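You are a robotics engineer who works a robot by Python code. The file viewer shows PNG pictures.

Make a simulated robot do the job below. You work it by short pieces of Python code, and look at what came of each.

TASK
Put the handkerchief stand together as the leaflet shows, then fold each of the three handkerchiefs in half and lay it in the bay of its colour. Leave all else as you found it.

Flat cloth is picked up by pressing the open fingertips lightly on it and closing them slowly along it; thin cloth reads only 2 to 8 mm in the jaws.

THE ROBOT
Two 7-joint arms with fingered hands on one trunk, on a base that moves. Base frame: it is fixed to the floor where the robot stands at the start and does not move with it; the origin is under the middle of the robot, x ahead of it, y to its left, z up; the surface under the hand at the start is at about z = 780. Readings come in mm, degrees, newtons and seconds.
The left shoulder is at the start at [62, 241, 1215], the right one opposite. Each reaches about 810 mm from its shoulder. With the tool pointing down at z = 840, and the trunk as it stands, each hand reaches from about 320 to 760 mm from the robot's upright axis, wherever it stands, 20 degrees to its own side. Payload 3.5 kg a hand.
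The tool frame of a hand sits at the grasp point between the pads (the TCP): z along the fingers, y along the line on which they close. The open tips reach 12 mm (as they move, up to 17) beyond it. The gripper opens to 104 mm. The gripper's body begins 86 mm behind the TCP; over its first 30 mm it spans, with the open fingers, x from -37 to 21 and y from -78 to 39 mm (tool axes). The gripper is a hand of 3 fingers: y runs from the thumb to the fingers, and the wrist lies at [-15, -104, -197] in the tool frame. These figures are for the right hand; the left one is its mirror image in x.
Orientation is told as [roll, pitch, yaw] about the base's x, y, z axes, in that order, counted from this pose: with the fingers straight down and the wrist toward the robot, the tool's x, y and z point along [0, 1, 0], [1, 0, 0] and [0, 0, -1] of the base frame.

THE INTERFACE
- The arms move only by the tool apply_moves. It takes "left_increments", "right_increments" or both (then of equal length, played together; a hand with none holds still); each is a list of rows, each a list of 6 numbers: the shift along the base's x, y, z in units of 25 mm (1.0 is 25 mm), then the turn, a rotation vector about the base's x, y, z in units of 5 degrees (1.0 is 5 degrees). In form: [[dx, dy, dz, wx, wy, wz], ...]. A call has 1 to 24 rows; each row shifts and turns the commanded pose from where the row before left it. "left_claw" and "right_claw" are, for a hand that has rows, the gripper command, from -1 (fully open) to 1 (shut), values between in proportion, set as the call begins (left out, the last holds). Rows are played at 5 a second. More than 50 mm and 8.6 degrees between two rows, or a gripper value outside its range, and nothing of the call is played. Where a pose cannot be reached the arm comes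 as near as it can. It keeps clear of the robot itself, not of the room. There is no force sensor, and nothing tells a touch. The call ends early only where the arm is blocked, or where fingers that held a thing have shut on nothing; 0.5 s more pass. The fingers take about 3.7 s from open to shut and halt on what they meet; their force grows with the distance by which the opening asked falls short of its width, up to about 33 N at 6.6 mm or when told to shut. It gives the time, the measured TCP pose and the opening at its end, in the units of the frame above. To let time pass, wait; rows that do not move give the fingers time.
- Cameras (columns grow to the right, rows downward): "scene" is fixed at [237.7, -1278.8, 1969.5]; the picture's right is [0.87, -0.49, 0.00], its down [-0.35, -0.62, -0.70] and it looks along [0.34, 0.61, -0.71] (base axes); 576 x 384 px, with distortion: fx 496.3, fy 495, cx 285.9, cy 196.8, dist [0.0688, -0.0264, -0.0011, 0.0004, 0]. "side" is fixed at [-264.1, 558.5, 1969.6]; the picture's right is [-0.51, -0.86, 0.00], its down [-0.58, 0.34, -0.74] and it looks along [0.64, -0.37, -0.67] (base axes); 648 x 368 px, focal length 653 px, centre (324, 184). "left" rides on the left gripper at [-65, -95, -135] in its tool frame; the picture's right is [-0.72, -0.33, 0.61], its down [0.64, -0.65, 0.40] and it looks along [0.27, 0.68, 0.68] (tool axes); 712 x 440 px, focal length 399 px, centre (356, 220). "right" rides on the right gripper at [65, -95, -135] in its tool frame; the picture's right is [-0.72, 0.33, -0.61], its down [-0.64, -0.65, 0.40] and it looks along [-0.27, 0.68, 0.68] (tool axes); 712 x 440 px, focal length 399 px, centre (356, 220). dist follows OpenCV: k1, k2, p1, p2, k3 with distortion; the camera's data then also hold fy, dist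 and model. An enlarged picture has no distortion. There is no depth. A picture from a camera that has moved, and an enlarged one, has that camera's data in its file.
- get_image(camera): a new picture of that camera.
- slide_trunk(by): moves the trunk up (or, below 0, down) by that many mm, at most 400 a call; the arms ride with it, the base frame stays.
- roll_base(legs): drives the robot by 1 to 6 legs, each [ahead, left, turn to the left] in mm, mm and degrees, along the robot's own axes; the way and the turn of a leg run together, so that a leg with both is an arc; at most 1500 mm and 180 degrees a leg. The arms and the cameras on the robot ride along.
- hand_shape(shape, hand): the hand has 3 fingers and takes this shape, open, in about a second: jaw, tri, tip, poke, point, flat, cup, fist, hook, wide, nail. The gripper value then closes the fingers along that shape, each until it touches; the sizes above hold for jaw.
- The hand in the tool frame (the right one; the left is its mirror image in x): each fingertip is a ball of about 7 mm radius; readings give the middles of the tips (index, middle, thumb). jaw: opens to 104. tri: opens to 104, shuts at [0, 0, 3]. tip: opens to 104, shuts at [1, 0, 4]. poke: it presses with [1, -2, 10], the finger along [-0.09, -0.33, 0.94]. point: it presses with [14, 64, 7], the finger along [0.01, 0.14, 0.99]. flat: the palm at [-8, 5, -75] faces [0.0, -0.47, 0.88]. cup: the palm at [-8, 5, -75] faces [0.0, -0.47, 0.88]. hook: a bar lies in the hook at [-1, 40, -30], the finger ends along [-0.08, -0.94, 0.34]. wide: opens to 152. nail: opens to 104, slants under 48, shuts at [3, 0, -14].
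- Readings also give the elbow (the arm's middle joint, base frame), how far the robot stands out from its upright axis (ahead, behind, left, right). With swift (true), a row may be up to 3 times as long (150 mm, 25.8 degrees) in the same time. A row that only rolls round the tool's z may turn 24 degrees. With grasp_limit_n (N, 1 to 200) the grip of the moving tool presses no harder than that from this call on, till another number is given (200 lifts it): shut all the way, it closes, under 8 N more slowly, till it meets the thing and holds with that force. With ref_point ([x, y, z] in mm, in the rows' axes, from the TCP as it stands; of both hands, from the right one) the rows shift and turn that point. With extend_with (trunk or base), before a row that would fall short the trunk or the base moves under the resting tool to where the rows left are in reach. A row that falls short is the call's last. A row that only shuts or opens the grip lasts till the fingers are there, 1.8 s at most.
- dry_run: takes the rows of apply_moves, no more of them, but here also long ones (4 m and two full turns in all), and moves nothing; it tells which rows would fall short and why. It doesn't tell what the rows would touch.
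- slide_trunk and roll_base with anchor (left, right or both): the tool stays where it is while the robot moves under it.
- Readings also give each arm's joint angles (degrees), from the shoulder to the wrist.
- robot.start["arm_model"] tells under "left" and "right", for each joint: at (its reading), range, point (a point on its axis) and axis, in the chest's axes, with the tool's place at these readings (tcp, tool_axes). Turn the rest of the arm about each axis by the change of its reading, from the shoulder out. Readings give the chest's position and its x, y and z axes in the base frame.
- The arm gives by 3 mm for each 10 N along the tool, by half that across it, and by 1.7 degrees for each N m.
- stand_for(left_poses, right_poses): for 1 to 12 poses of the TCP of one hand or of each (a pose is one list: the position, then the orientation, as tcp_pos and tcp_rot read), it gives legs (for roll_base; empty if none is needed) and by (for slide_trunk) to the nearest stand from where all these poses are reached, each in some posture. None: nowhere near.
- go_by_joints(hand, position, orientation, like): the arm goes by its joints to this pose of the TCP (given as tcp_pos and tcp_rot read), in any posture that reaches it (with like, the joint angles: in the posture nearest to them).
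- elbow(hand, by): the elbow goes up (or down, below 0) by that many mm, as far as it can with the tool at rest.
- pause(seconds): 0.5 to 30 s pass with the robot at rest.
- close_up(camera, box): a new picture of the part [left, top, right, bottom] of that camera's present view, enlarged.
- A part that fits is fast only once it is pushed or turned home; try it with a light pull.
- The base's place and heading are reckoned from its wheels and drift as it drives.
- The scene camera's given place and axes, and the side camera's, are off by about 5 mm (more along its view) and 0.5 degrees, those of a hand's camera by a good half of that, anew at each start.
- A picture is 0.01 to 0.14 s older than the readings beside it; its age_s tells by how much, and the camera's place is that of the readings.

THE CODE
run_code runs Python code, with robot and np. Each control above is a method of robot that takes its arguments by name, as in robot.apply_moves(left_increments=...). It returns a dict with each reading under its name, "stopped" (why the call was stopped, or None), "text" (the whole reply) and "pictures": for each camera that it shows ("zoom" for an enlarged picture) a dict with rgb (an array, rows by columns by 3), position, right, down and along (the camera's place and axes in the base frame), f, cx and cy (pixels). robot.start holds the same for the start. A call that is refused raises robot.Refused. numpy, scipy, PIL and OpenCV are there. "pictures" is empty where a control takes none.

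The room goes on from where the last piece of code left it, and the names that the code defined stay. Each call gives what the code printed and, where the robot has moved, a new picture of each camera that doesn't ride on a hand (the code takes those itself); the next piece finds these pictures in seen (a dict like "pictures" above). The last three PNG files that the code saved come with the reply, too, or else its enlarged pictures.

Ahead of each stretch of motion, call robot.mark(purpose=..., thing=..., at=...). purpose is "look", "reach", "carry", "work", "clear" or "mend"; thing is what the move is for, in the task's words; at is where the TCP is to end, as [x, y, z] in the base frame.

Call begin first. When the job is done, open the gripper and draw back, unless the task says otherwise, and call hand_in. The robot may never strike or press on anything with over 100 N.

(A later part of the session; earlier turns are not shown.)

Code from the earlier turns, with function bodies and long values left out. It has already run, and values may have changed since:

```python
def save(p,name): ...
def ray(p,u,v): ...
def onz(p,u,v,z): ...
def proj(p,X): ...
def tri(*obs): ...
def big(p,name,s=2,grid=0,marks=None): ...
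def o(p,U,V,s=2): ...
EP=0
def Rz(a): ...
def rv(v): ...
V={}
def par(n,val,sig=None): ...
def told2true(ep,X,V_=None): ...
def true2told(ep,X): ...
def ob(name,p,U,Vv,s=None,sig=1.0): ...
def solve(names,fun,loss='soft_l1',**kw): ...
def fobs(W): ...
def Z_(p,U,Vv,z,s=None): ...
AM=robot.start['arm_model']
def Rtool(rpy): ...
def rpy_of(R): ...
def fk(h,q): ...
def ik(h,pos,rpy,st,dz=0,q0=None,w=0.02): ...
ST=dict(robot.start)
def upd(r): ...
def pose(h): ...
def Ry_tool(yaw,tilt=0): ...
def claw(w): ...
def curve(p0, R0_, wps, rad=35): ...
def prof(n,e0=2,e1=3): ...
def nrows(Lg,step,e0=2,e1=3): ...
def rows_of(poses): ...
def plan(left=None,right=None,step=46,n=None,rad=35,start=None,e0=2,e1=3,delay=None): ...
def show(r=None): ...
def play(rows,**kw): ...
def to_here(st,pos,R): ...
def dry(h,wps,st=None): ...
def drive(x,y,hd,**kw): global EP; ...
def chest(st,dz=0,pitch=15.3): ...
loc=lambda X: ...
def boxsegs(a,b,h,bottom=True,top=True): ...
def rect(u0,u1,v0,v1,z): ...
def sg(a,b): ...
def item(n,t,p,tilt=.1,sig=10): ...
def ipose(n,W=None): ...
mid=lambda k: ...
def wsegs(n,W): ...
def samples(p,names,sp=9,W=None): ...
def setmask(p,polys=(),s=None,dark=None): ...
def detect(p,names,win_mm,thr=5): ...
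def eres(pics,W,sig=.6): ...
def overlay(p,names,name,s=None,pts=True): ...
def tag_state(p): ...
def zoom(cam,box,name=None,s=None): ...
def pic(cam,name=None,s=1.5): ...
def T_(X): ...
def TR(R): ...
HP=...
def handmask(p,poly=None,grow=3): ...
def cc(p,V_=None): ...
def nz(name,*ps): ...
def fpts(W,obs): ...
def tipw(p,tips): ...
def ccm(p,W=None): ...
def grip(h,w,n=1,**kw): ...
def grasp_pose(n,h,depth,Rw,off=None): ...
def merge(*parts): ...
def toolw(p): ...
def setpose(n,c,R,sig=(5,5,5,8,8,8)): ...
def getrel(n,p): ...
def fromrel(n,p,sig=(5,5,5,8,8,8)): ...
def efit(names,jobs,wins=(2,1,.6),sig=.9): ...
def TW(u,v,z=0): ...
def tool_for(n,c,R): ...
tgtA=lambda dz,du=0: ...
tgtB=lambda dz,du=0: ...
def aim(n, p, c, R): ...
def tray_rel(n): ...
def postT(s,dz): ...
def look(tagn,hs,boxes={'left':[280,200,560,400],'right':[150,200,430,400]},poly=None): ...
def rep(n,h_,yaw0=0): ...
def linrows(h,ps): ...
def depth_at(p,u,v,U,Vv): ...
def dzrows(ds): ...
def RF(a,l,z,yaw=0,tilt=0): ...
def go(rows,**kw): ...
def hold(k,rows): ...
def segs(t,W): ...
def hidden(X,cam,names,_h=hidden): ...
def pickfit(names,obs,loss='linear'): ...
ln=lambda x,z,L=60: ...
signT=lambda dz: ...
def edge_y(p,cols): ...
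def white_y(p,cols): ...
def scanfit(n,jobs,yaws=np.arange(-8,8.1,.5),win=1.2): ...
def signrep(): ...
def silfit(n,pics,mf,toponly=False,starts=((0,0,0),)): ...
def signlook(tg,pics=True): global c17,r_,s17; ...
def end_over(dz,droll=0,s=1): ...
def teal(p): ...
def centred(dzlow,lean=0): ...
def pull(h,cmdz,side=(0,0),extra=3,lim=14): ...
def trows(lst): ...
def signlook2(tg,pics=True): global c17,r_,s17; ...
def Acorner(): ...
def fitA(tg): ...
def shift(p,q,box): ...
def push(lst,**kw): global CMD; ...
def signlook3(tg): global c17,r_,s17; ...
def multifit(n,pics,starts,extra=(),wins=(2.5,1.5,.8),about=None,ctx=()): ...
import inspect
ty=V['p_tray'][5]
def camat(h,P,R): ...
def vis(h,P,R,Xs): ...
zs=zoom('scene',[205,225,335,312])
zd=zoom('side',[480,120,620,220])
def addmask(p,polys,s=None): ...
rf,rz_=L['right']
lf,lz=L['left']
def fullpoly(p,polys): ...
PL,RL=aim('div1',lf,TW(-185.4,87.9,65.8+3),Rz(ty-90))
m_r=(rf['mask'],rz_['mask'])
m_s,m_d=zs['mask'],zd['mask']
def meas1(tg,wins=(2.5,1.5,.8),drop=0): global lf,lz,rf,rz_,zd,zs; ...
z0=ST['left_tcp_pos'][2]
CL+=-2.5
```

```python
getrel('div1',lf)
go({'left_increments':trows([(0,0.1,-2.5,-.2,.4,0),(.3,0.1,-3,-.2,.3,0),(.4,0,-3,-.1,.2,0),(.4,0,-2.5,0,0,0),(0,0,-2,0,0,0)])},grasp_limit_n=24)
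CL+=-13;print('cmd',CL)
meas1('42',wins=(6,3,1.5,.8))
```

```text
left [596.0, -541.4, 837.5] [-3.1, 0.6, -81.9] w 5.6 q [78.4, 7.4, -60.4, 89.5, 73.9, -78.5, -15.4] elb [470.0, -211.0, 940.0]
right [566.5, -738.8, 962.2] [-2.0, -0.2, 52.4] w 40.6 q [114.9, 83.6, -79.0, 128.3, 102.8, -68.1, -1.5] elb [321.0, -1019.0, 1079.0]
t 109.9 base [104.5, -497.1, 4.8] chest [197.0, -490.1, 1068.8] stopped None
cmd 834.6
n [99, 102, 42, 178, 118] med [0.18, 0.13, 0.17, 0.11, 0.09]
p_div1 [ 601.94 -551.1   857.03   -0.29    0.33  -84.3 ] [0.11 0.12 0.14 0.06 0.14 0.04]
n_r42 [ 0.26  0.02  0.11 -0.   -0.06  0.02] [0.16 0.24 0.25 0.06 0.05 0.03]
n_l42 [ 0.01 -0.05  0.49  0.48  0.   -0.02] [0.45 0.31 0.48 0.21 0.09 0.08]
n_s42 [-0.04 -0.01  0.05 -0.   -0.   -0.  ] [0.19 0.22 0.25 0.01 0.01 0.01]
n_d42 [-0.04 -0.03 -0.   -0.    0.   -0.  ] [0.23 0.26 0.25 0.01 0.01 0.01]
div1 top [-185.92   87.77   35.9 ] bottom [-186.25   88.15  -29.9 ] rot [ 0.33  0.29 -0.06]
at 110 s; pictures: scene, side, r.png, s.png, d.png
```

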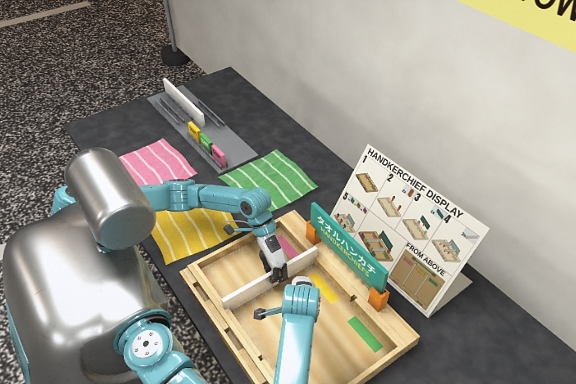

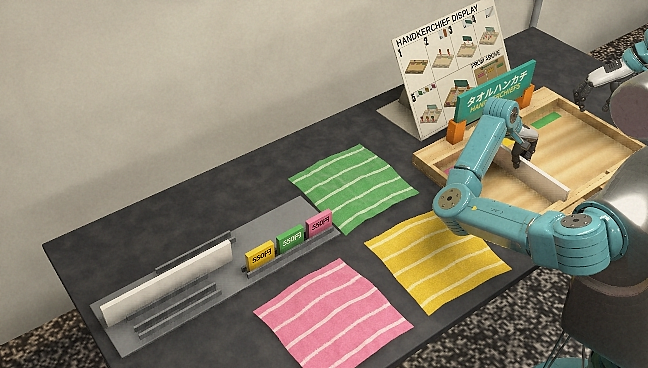

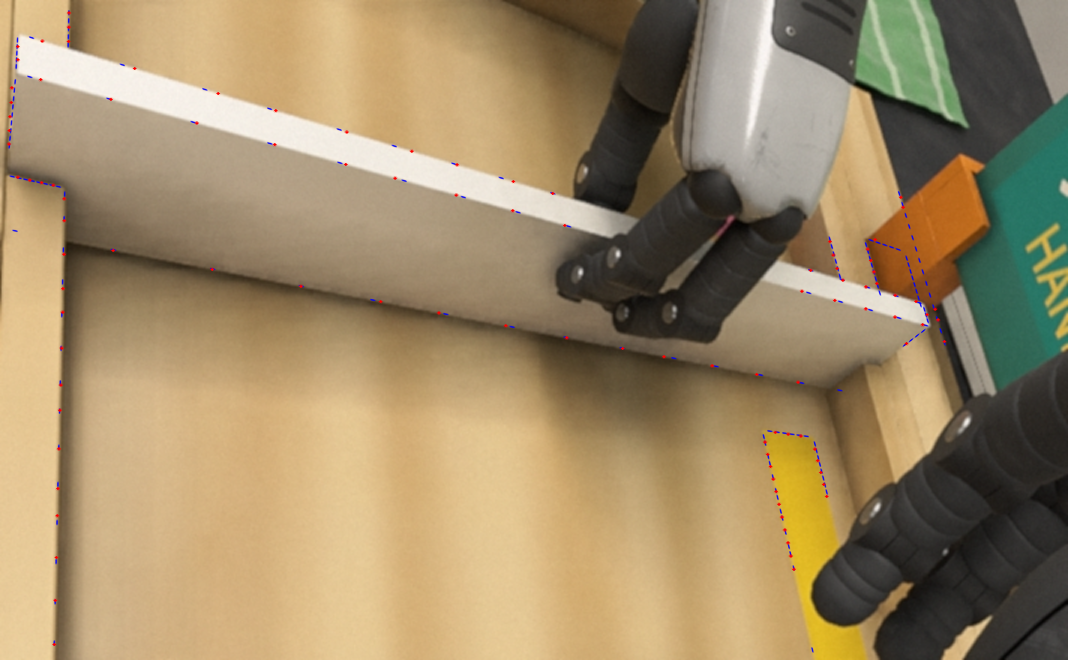

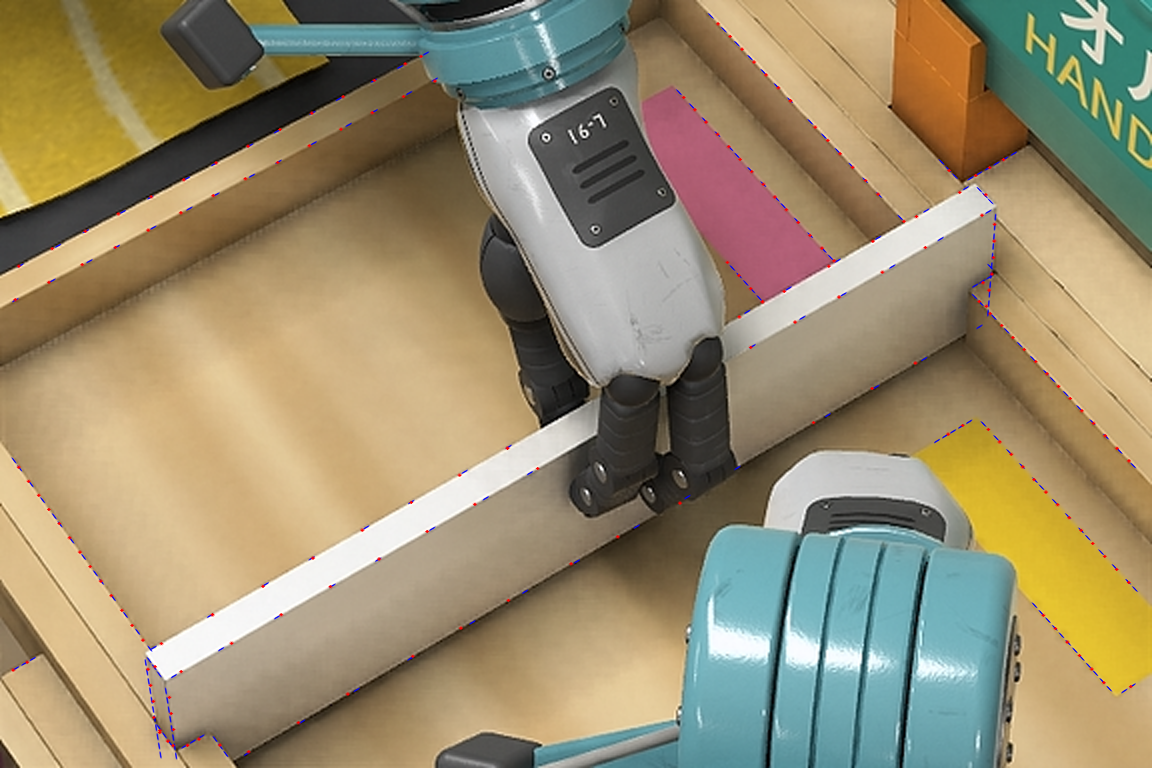

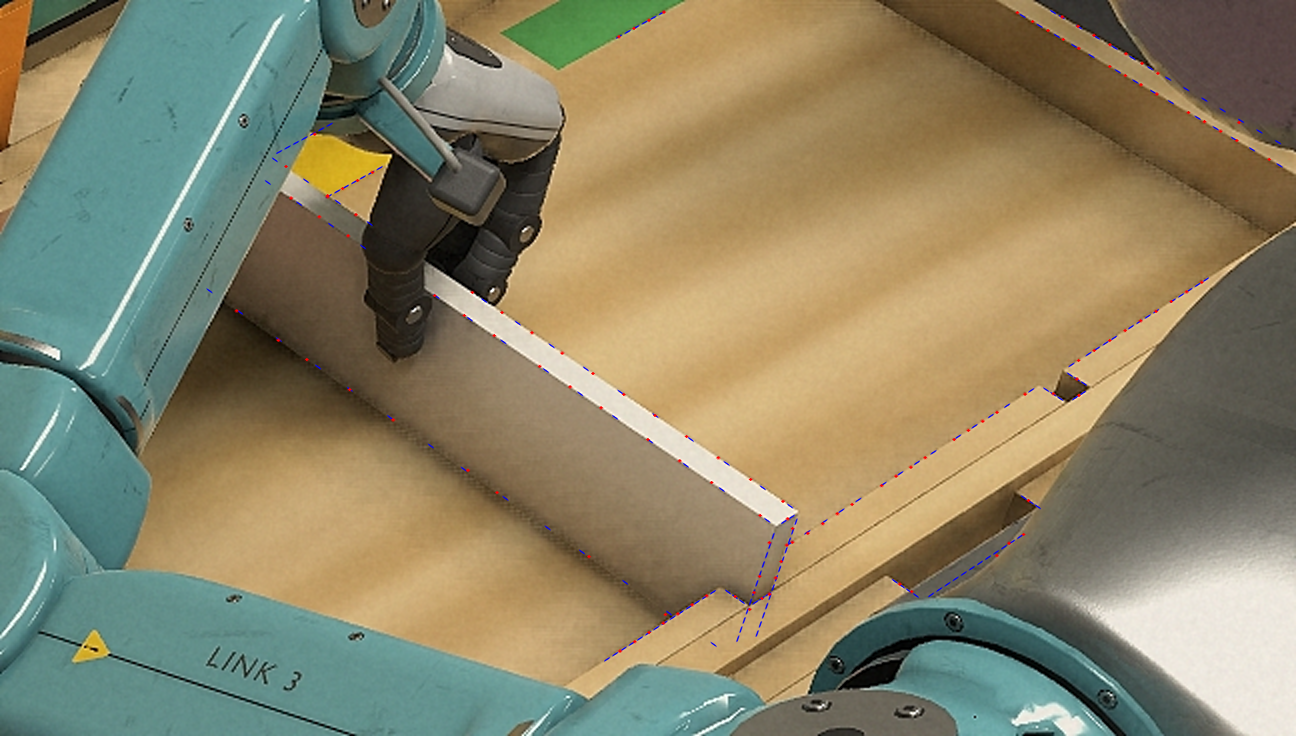

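```python
getrel('div1',lf)
go({'left_increments':trows([(0,0,-3),(0,0,-3),(0,0,-2.5),(0,0,-1.5)])},grasp_limit_n=28)
CL+=-10;print('cmd',CL)
meas1('43',wins=(3,1.5,.8))
```

```text
left [594.8, -541.7, 835.6] [-2.9, 0.3, -82.1] w 5.6 q [78.0, 7.6, -60.4, 89.7, 73.7, -78.1, -15.7] elb [469.0, -211.0, 938.0]
right [565.7, -738.5, 962.5] [-2.0, -0.2, 52.4] w 40.6 q [114.8, 83.6, -79.0, 128.3, 102.8, -68.0, -1.5] elb [321.0, -1019.0, 1079.0]
t 111.2 base [104.5, -497.1, 4.8] chest [196.0, -489.8, 1069.0] stopped None
cmd 824.6
n [103, 107, 42, 175, 115] med [0.13, 0.18, 0.15, 0.11, 0.1]
p_div1 [ 601.74 -551.48  856.15    0.      0.82  -84.33] [0.11 0.12 0.14 0.06 0.14 0.04]
n_r43 [ 0.33  0.13  0.04  0.01 -0.06  0.02] [0.16 0.23 0.24 0.06 0.05 0.03]
n_l43 [ 0.02 -0.19  0.48  0.67 -0.01 -0.03] [0.45 0.32 0.48 0.21 0.09 0.08]
n_s43 [-0.03  0.01  0.02 -0.   -0.   -0.  ] [0.19 0.22 0.25 0.01 0.01 0.01]
n_d43 [-0.04 -0.04 -0.02 -0.    0.   -0.  ] [0.23 0.26 0.25 0.01 0.01 0.01]
div1 top [-186.16   87.41   35.03] bottom [-186.16   88.35  -30.76] rot [ 0.82 -0.   -0.09]
at 111 s; pictures: scene, side, r.png, s.png, d.png
```

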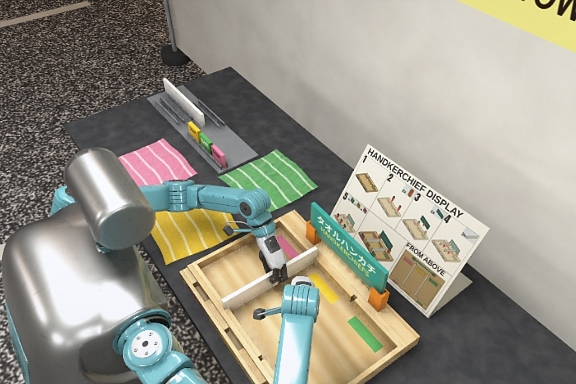

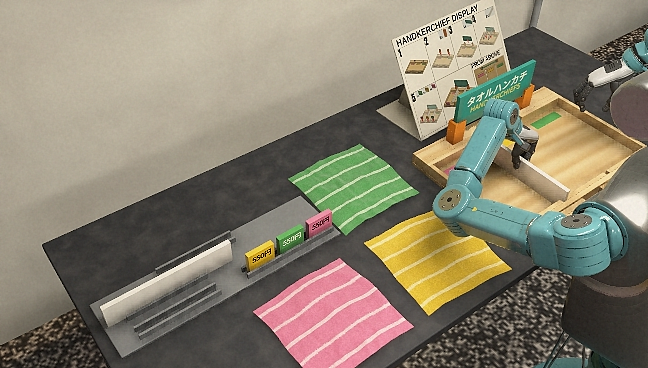

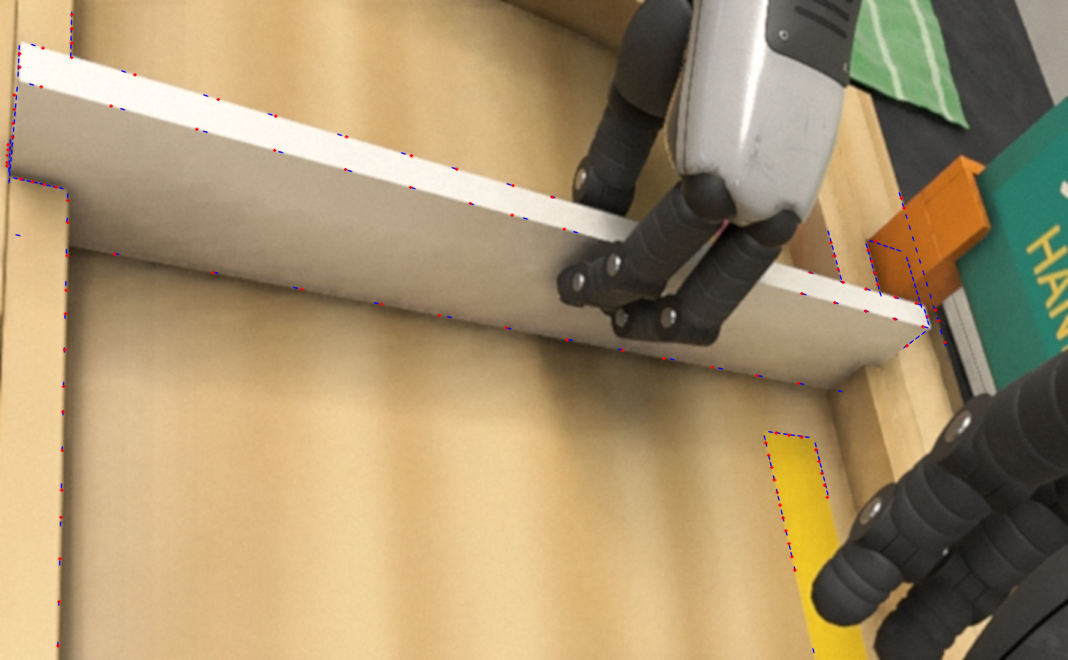

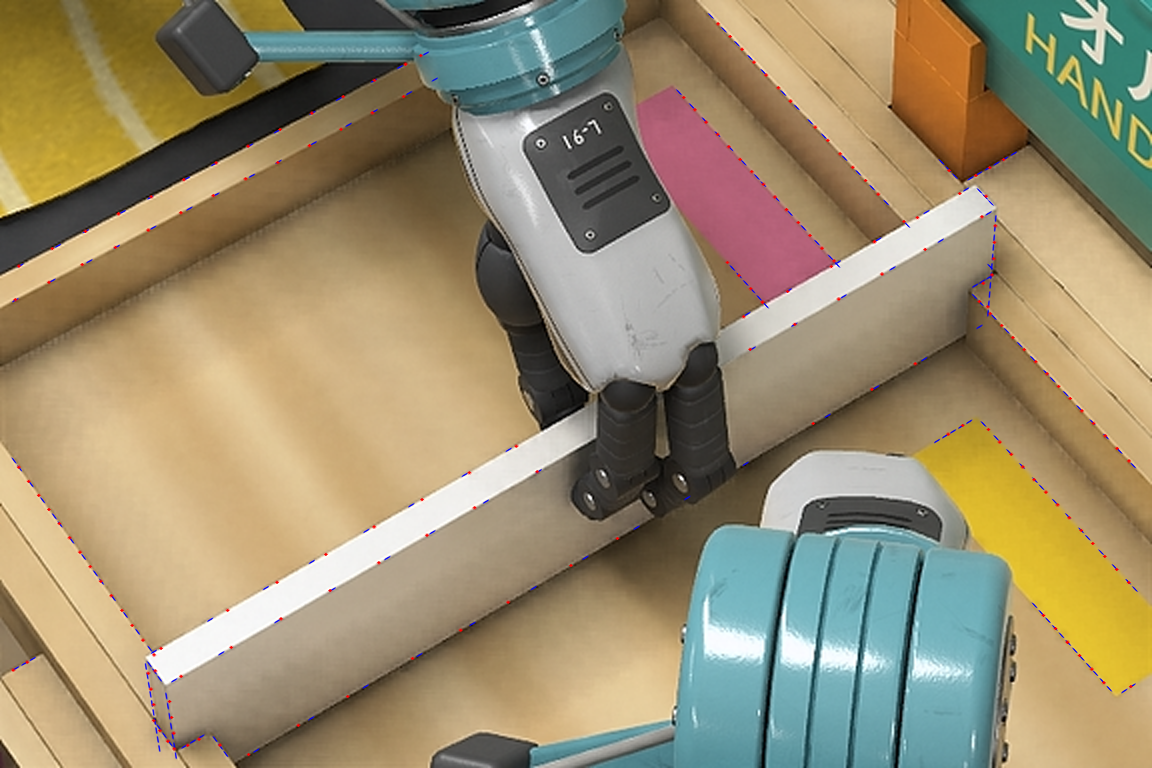

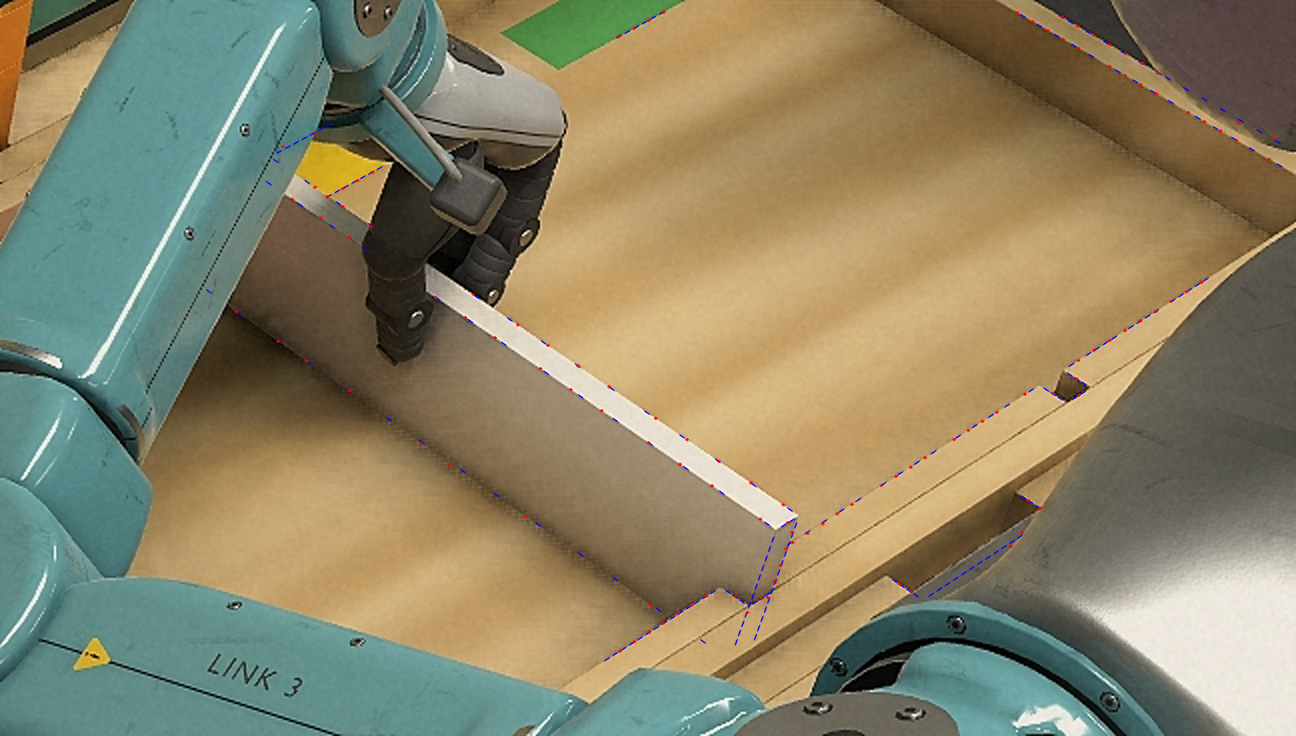

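```python
getrel('div1',lf)
pull('left',CL,extra=2.5,lim=16);show()
meas1('44',wins=(3,1.5,.8))
```

```text
rose 1.5 of 2.5
left [594.5, -541.2, 837.1] [-3.2, 0.7, -82.0] w 6.3 q [78.3, 7.5, -60.3, 89.8, 73.8, -78.8, -15.2] elb [470.0, -211.0, 939.0]
right [566.7, -738.9, 962.5] [-2.0, -0.2, 52.4] w 40.6 q [115.0, 83.6, -78.9, 128.3, 102.9, -68.2, -1.4] elb [321.0, -1019.0, 1079.0]
t 112.2 base [104.5, -497.2, 4.8] chest [197.5, -490.2, 1068.5] stopped None
n [98, 103, 42, 176, 119] med [0.22, 0.13, 0.16, 0.11, 0.12]
p_div1 [ 601.78 -551.29  856.24    0.01    0.69  -84.3 ] [0.11 0.12 0.14 0.06 0.14 0.04]
n_r44 [ 0.49  0.07 -0.06  0.   -0.04  0.03] [0.16 0.24 0.24 0.06 0.05 0.03]
n_l44 [ 0.01 -0.08  0.39  0.67 -0.   -0.02] [0.45 0.3  0.44 0.2  0.09 0.08]
n_s44 [-0.02  0.03  0.02 -0.   -0.   -0.  ] [0.19 0.22 0.25 0.01 0.01 0.01]
n_d44 [-0.04 -0.04 -0.02 -0.    0.   -0.  ] [0.23 0.26 0.25 0.01 0.01 0.01]
div1 top [-186.1    87.59   35.11] bottom [-186.08   88.39  -30.68] rot [ 0.7  -0.01 -0.06]
at 112 s; pictures: scene, side, r.png, s.png, d.png
```

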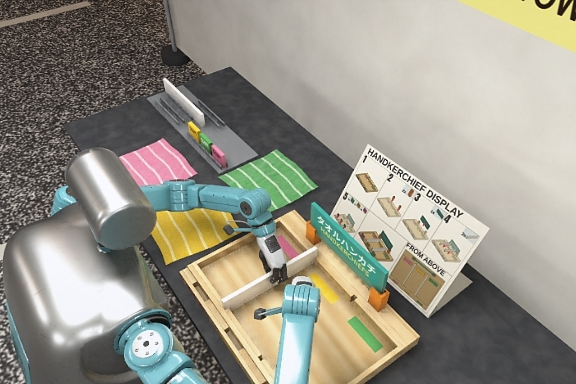

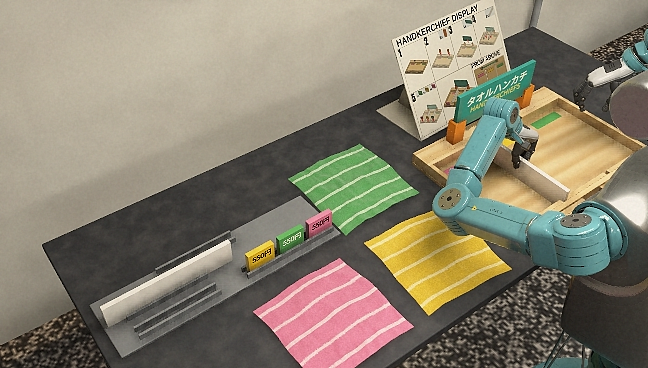

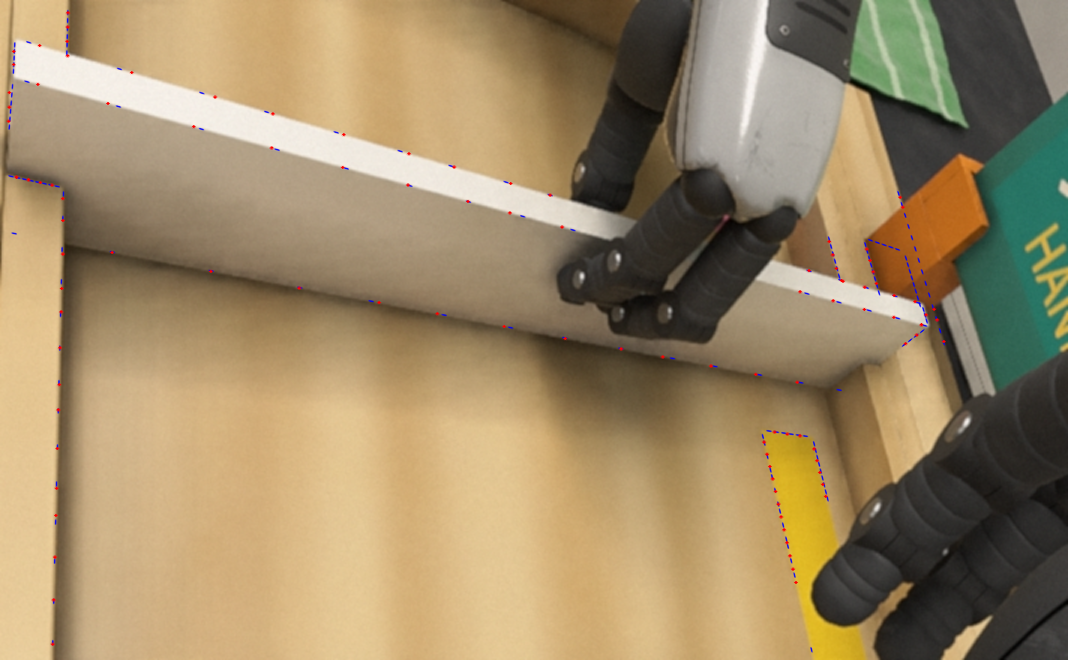

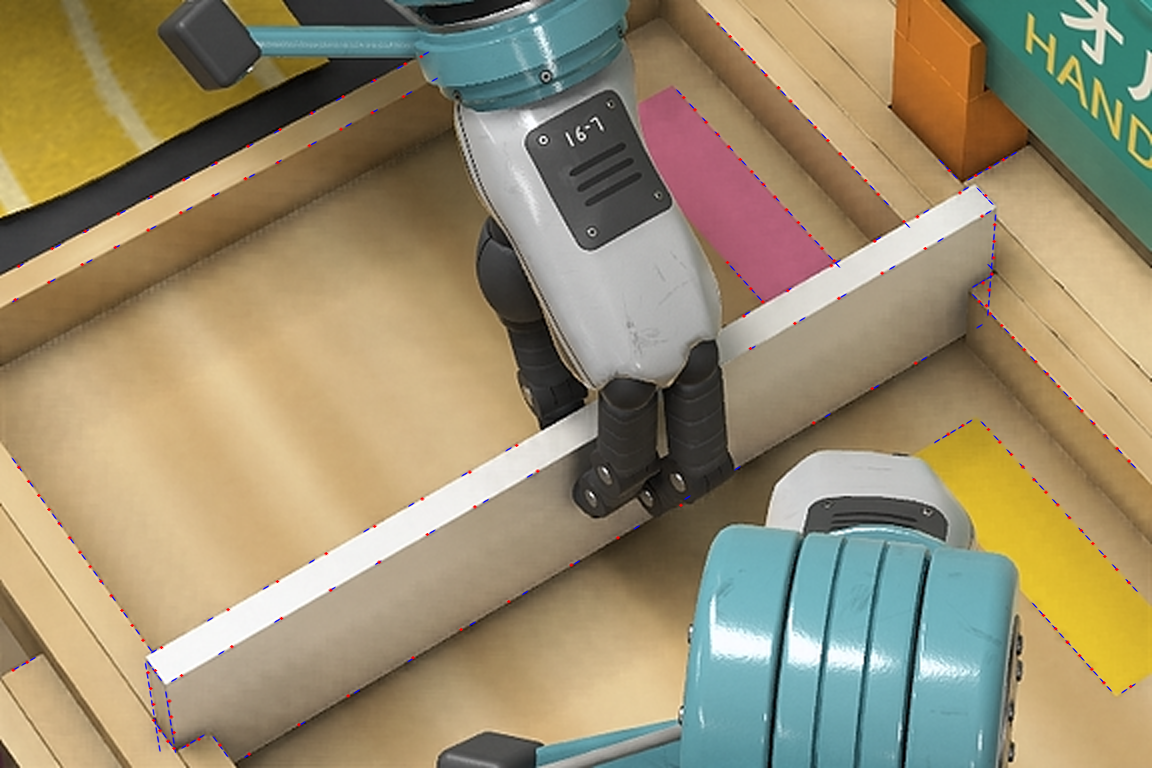

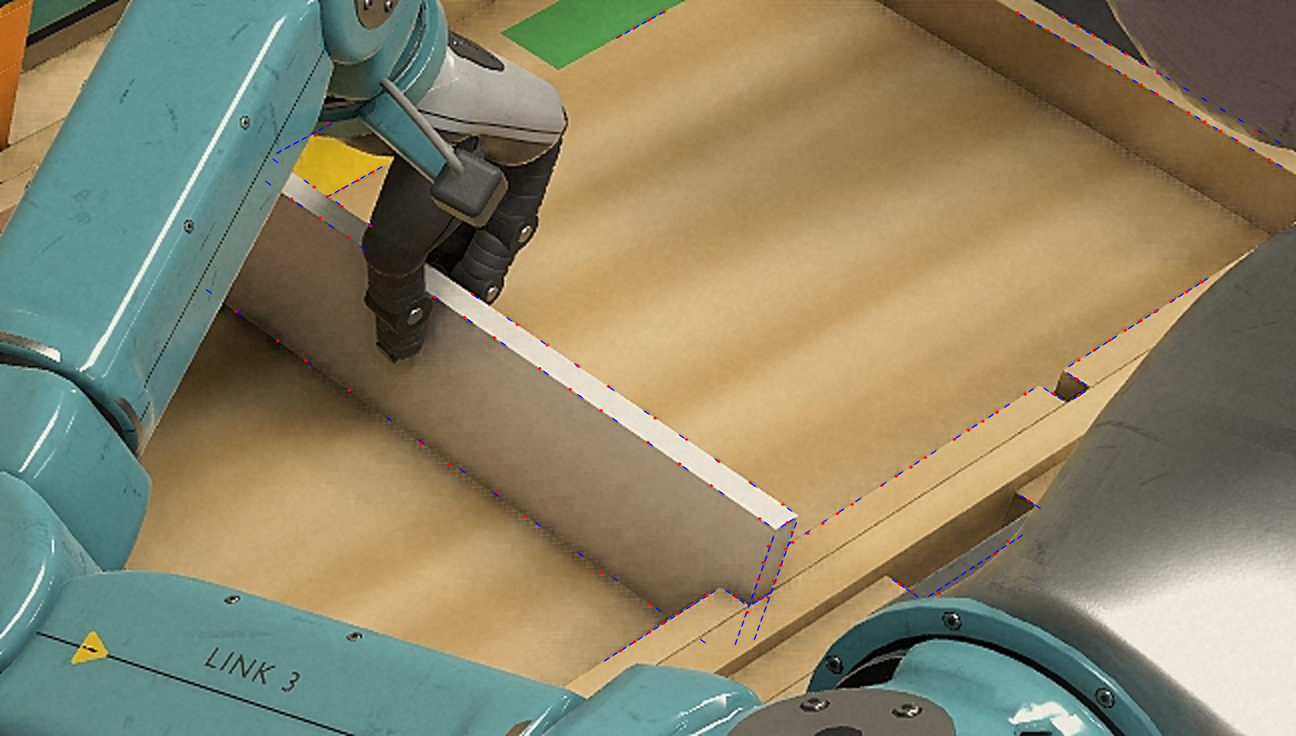

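```python
getrel('div1',lf)
go({'left_increments':dzrows([1.3])})
meas1('45',wins=(3,1.5,.8))
import os
```

```text
left [594.9, -541.0, 837.7] [-3.2, 0.7, -82.0] w 6.3 q [78.4, 7.5, -60.3, 89.8, 73.8, -78.9, -15.1] elb [470.0, -211.0, 940.0]
right [567.0, -738.9, 962.3] [-2.0, -0.2, 52.4] w 40.6 q [114.9, 83.6, -79.0, 128.3, 102.8, -68.1, -1.5] elb [321.0, -1019.0, 1079.0]
t 112.6 base [104.5, -497.2, 4.8] chest [197.7, -490.3, 1068.6] stopped None
n [99, 104, 42, 176, 116] med [0.12, 0.1, 0.16, 0.11, 0.11]
p_div1 [ 601.89 -551.03  856.53    0.11    0.53  -84.24] [0.12 0.12 0.14 0.06 0.14 0.05]
n_r45 [ 0.41  0.04  0.1   0.02 -0.05  0.04] [0.16 0.24 0.24 0.06 0.05 0.03]
n_l45 [-0.01  0.13  0.25  0.57  0.01 -0.  ] [0.45 0.28 0.4  0.2  0.09 0.08]
n_s45 [-0.02  0.05  0.01  0.   -0.    0.  ] [0.19 0.22 0.25 0.01 0.01 0.01]
n_d45 [-0.02 -0.04 -0.    0.   -0.   -0.  ] [0.23 0.26 0.25 0.01 0.01 0.01]
div1 top [-185.96   87.84   35.41] bottom [-185.83   88.45  -30.39] rot [ 0.53 -0.11 -0.  ]
at 113 s; pictures: scene, side, r.png, s.png, d.png
```

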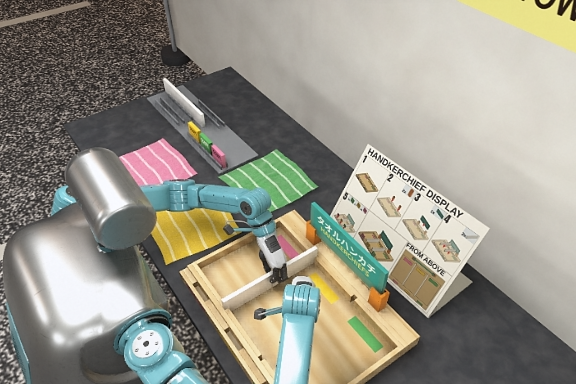

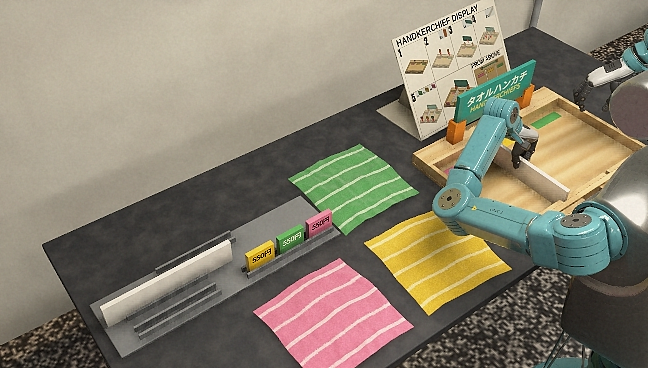

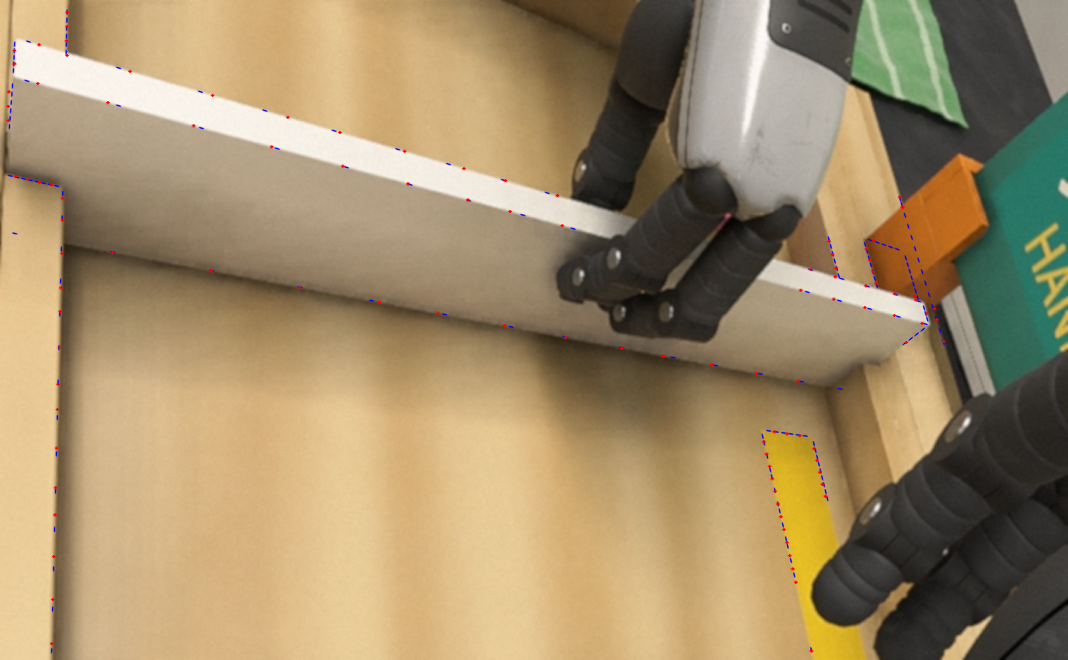

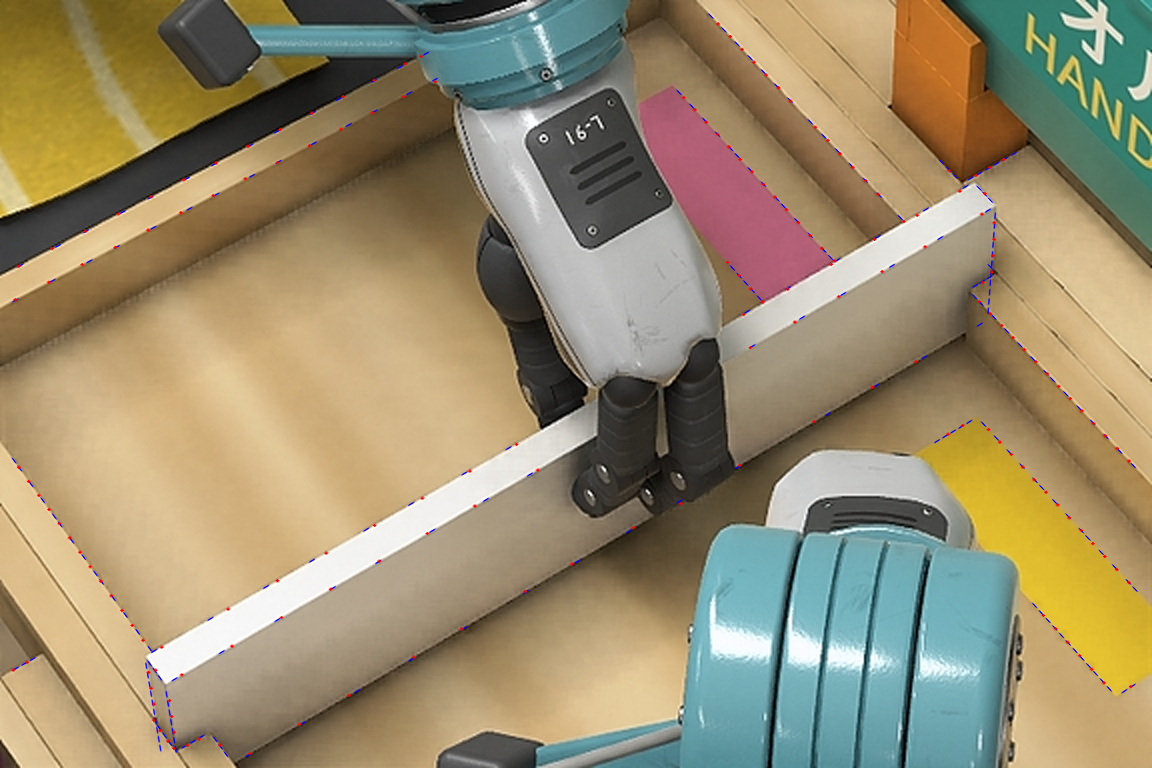

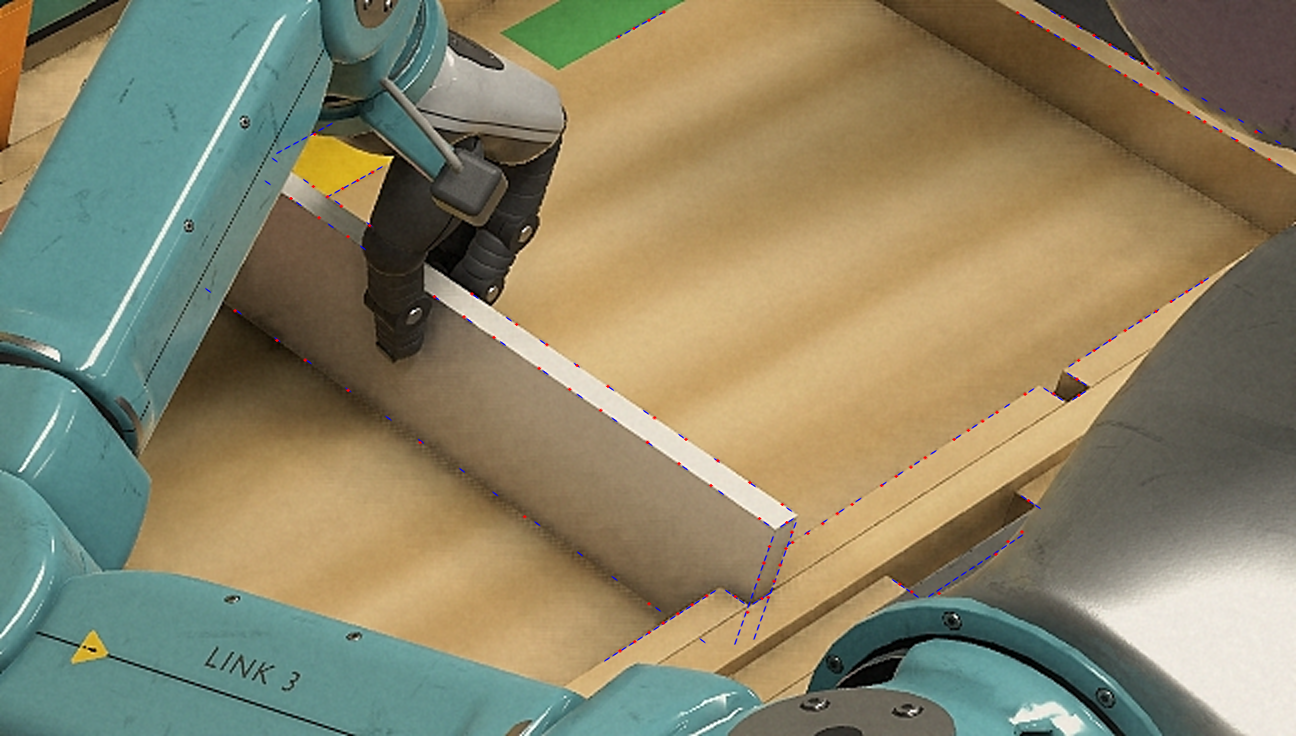

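```python
DIV1P=V['p_div1'].copy()
def stand(u,v,dy=0):
    p=TW(u,v);return (p[0],p[1],ty+dy)
for u,v in[(-760,-60),(-780,-60),(-800,-60),(-780,-20),(-780,-100)]:
    st=stand(u,v)
    print((u,v),np.round(st),'div',ik('left',TW(-185.4,-85,17),[0,0,ty-90],st,dz=0,q0=ST['left_joints'] if 'left_joints' in ST else [78,8,-60,90,74,-78,-15]),
      'tag',ik('right',TW(-364,0,20),[0,0,ty],st))
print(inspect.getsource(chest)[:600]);print([k for k in ST])
print(AM['left']['range'])
```

```text
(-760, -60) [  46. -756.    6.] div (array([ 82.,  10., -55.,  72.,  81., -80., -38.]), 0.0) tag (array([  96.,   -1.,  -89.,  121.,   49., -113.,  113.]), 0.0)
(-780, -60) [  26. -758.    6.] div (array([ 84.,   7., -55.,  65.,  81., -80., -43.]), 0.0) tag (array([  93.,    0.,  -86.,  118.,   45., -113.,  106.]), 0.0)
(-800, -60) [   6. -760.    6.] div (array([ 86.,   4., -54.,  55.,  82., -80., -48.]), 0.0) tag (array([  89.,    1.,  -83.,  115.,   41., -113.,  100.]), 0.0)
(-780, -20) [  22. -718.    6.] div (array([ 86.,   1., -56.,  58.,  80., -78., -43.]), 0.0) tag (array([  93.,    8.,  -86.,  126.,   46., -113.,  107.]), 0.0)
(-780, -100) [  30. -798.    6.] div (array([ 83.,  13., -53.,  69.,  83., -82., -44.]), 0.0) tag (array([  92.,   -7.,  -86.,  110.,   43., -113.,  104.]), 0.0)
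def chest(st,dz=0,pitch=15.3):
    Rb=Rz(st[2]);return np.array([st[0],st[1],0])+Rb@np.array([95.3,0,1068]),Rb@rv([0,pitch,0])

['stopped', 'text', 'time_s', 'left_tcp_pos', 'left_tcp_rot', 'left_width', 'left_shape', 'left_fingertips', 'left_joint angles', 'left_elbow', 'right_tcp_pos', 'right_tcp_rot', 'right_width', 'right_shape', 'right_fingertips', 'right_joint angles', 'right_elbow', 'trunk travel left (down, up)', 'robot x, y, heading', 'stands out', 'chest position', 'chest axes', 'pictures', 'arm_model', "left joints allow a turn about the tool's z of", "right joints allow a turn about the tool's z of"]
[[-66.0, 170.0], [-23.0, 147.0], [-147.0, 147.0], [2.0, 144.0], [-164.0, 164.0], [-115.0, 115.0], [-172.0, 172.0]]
at 113 s; pictures: none, as the robot has not moved
```

```python
def dr(h,wps,st):
    t=dry(h,wps,st);return 'ok' if t.startswith('every') else t[:260]
for u,v in[(-760,-60),(-790,-60),(-790,0),(-790,30),(-810,0)]:
    st=stand(u,v)
    print((u,v),'div',dr('left',[(TW(-185.4,-85,110),Ry_tool(ty-90)),(TW(-185.4,-85,5),Ry_tool(ty-90))],st))
    print('   yellow',dr('right',[(TW(-364,0,100),Ry_tool(ty)),(TW(-364,0,0),Ry_tool(ty))],st))
    print('   green',dr('right',[(TW(-364,-175.7,100),Ry_tool(ty)),(TW(-364,-175.7,0),Ry_tool(ty))],st))
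```

```text
(-760, -60) div ok
   yellow ok
   green right hand would fall short: row 8, 9, 10, 11, 12, 13, 14, 15, 16, 17, 18, 19, 20, 22, 24 (row 8: joint 4 at its end (1 is at the shoulder); short by 5.0 mm and 1.0 degrees; the last pose is in reach with the trunk moved by 50.0 mm; with extend_with the robot 
(-790, -60) div ok
   yellow right hand would fall short: row 14, 15, 16, 17, 18, 19 (row 14: the arm would meet the other arm; short by 3.0 mm and 0.0 degrees; another posture of the arm reaches the last pose; with extend_with the robot looks for a place from which the rows are in reach)
   green right hand would fall short: row 12 (row 12: joint 4 at its end (1 is at the shoulder); short by 10.0 mm and 3.0 degrees; another posture of the arm reaches the last pose; with extend_with the robot looks for a place from which the rows are in reach)
right fin
(-790, 0) div ok
   yellow ok
   green right hand would fall short: row 12, 14, 16, 18, 20, 22 (row 12: joint 4 at its end (1 is at the shoulder); short by 7.0 mm and 3.0 degrees; the last pose is in reach with the trunk moved by 50.0 mm; with extend_with the robot looks for a place from which the 
(-790, 30) div ok
   yellow ok
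   green right hand would fall short: row 12, 13, 14, 16, 18, 20, 22 (row 12: joint 4 at its end (1 is at the shoulder); short by 4.0 mm and 2.0 degrees; the last pose is in reach with the trunk moved by 50.0 mm; with extend_with the robot looks for a place from which 
(-810, 0) div ok
   yellow right hand would fall short: row 15, 16, 17, 18, 19 (row 15: the arm would meet the other arm; short by 5.0 mm and 1.0 degrees; another posture of the arm reaches the last pose; with extend_with the robot looks for a place from which the rows are in reach)
rig
   green ok
at 113 s; pictures: scene, side
```

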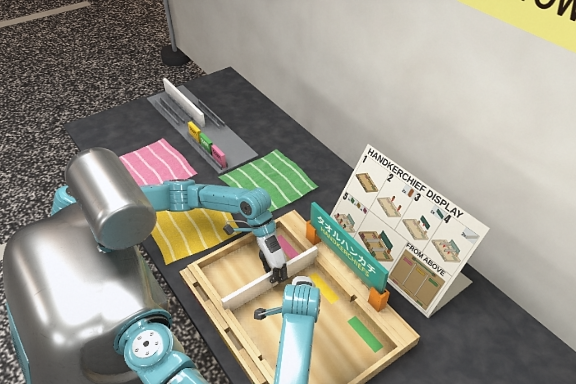

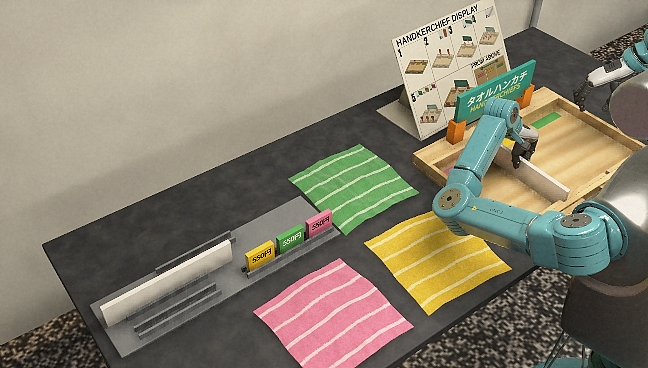

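```python
pl0,Rl0=pose('left')
PLh,RLh=RF(632,85,918);PRh,RRh=RF(572,-120,918)
rl=plan(left=[(pl0+[0,0,55],None),(pl0+[15,35,85],None),(PLh,RLh)],n=16,e0=2,e1=3,rad=30)
rr=plan(right=[(PRh,RRh)],n=11)
allr=merge((rl,3),(rr,8))
print(robot.dry_run(**allr)['text'])
print(np.cumsum(np.array(rl['left_increments'])*[25,25,25,5,5,5],0).round(0)[:8])
```

```text
every row is in reach
left fingertips at the last pose, as now bent (base frame): [[736.0, -364.0, 916.0], [735.0, -348.0, 916.0], [714.0, -359.0, 916.0]]
right fingertips at the last pose, as now bent (base frame): [[711.0, -561.0, 914.0], [713.0, -578.0, 914.0], [655.0, -571.0, 915.0]]
[[ 0.  0. 15.  0.  0.  0.]
 [ 1.  1. 43.  0.  0.  0.]
 [10. 23. 75.  0. -0.  0.]
 [22. 43. 85.  0. -0.  5.]
 [32. 56. 84.  0. -0. 13.]
 [43. 70. 84.  1. -1. 21.]
 [53. 83. 83.  1. -1. 28.]
 [64. 96. 83.  1. -1. 36.]]
at 113 s; pictures: scene, side
```

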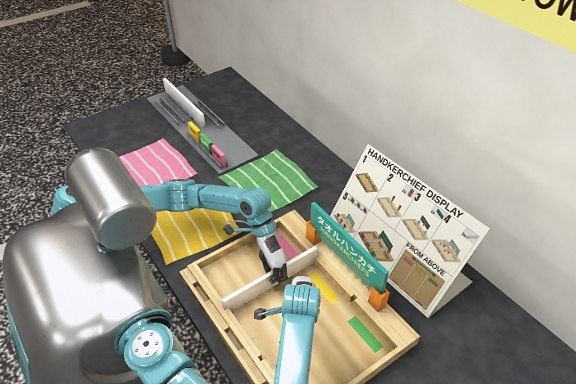

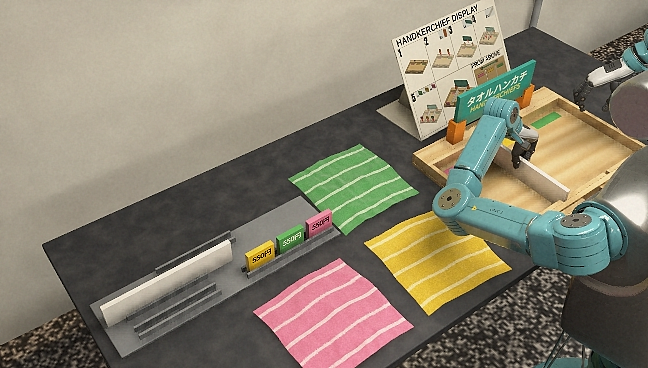

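```python
robot.mark(purpose='clear',thing='first divider',at=[float(x) for x in pl0+[10,23,75]])
play({a:b[:6] for a,b in allr.items()},left_claw=claw(42))
robot.mark(purpose='reach',thing='second divider and yellow price tag',at=[float(x) for x in T_([704.7,382.3,836])])
play({a:b[6:] for a,b in allr.items()});show()
x,y,_=T_([60,225,0]);drive(x,y,7-V['e%d'%EP][2]);show()
L=look('46',['left','right'],poly=HP)
overlay(L['left'][0],['div2','yellow','green','pink'],'l.png');overlay(L['right'][0],['div2','yellow','green','pink'],'r.png')
```

```text
left [727.2, -359.8, 919.5] [0.1, -0.1, 4.9] w 41.6 q [89.7, 19.7, -58.2, 93.1, 41.4, -97.6, 55.6] elb [474.0, -146.0, 1000.0]
right [684.0, -568.9, 918.3] [0.1, 0.0, 4.7] w 40.6 q [112.5, 36.4, -88.7, 111.7, 61.6, -83.9, 76.8] elb [507.0, -862.0, 1097.0]
t 118.6 base [104.5, -497.2, 4.8] chest [197.3, -490.3, 1068.8] stopped None
left [692.5, 375.8, 919.1] [0.0, -0.1, 5.8] w 41.6 q [89.6, 19.8, -58.1, 93.1, 41.5, -97.5, 55.5] elb [436.0, 585.0, 999.0]
right [652.9, 165.5, 917.9] [0.1, 0.0, 5.6] w 40.6 q [112.4, 36.4, -88.7, 111.7, 61.5, -83.8, 76.7] elb [480.0, -130.0, 1097.0]
t 122.7 base [69.2, 229.9, 5.8] chest [165.0, 236.5, 1068.7] stopped None
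at 123 s; pictures: scene, side, l.png, r.png
```

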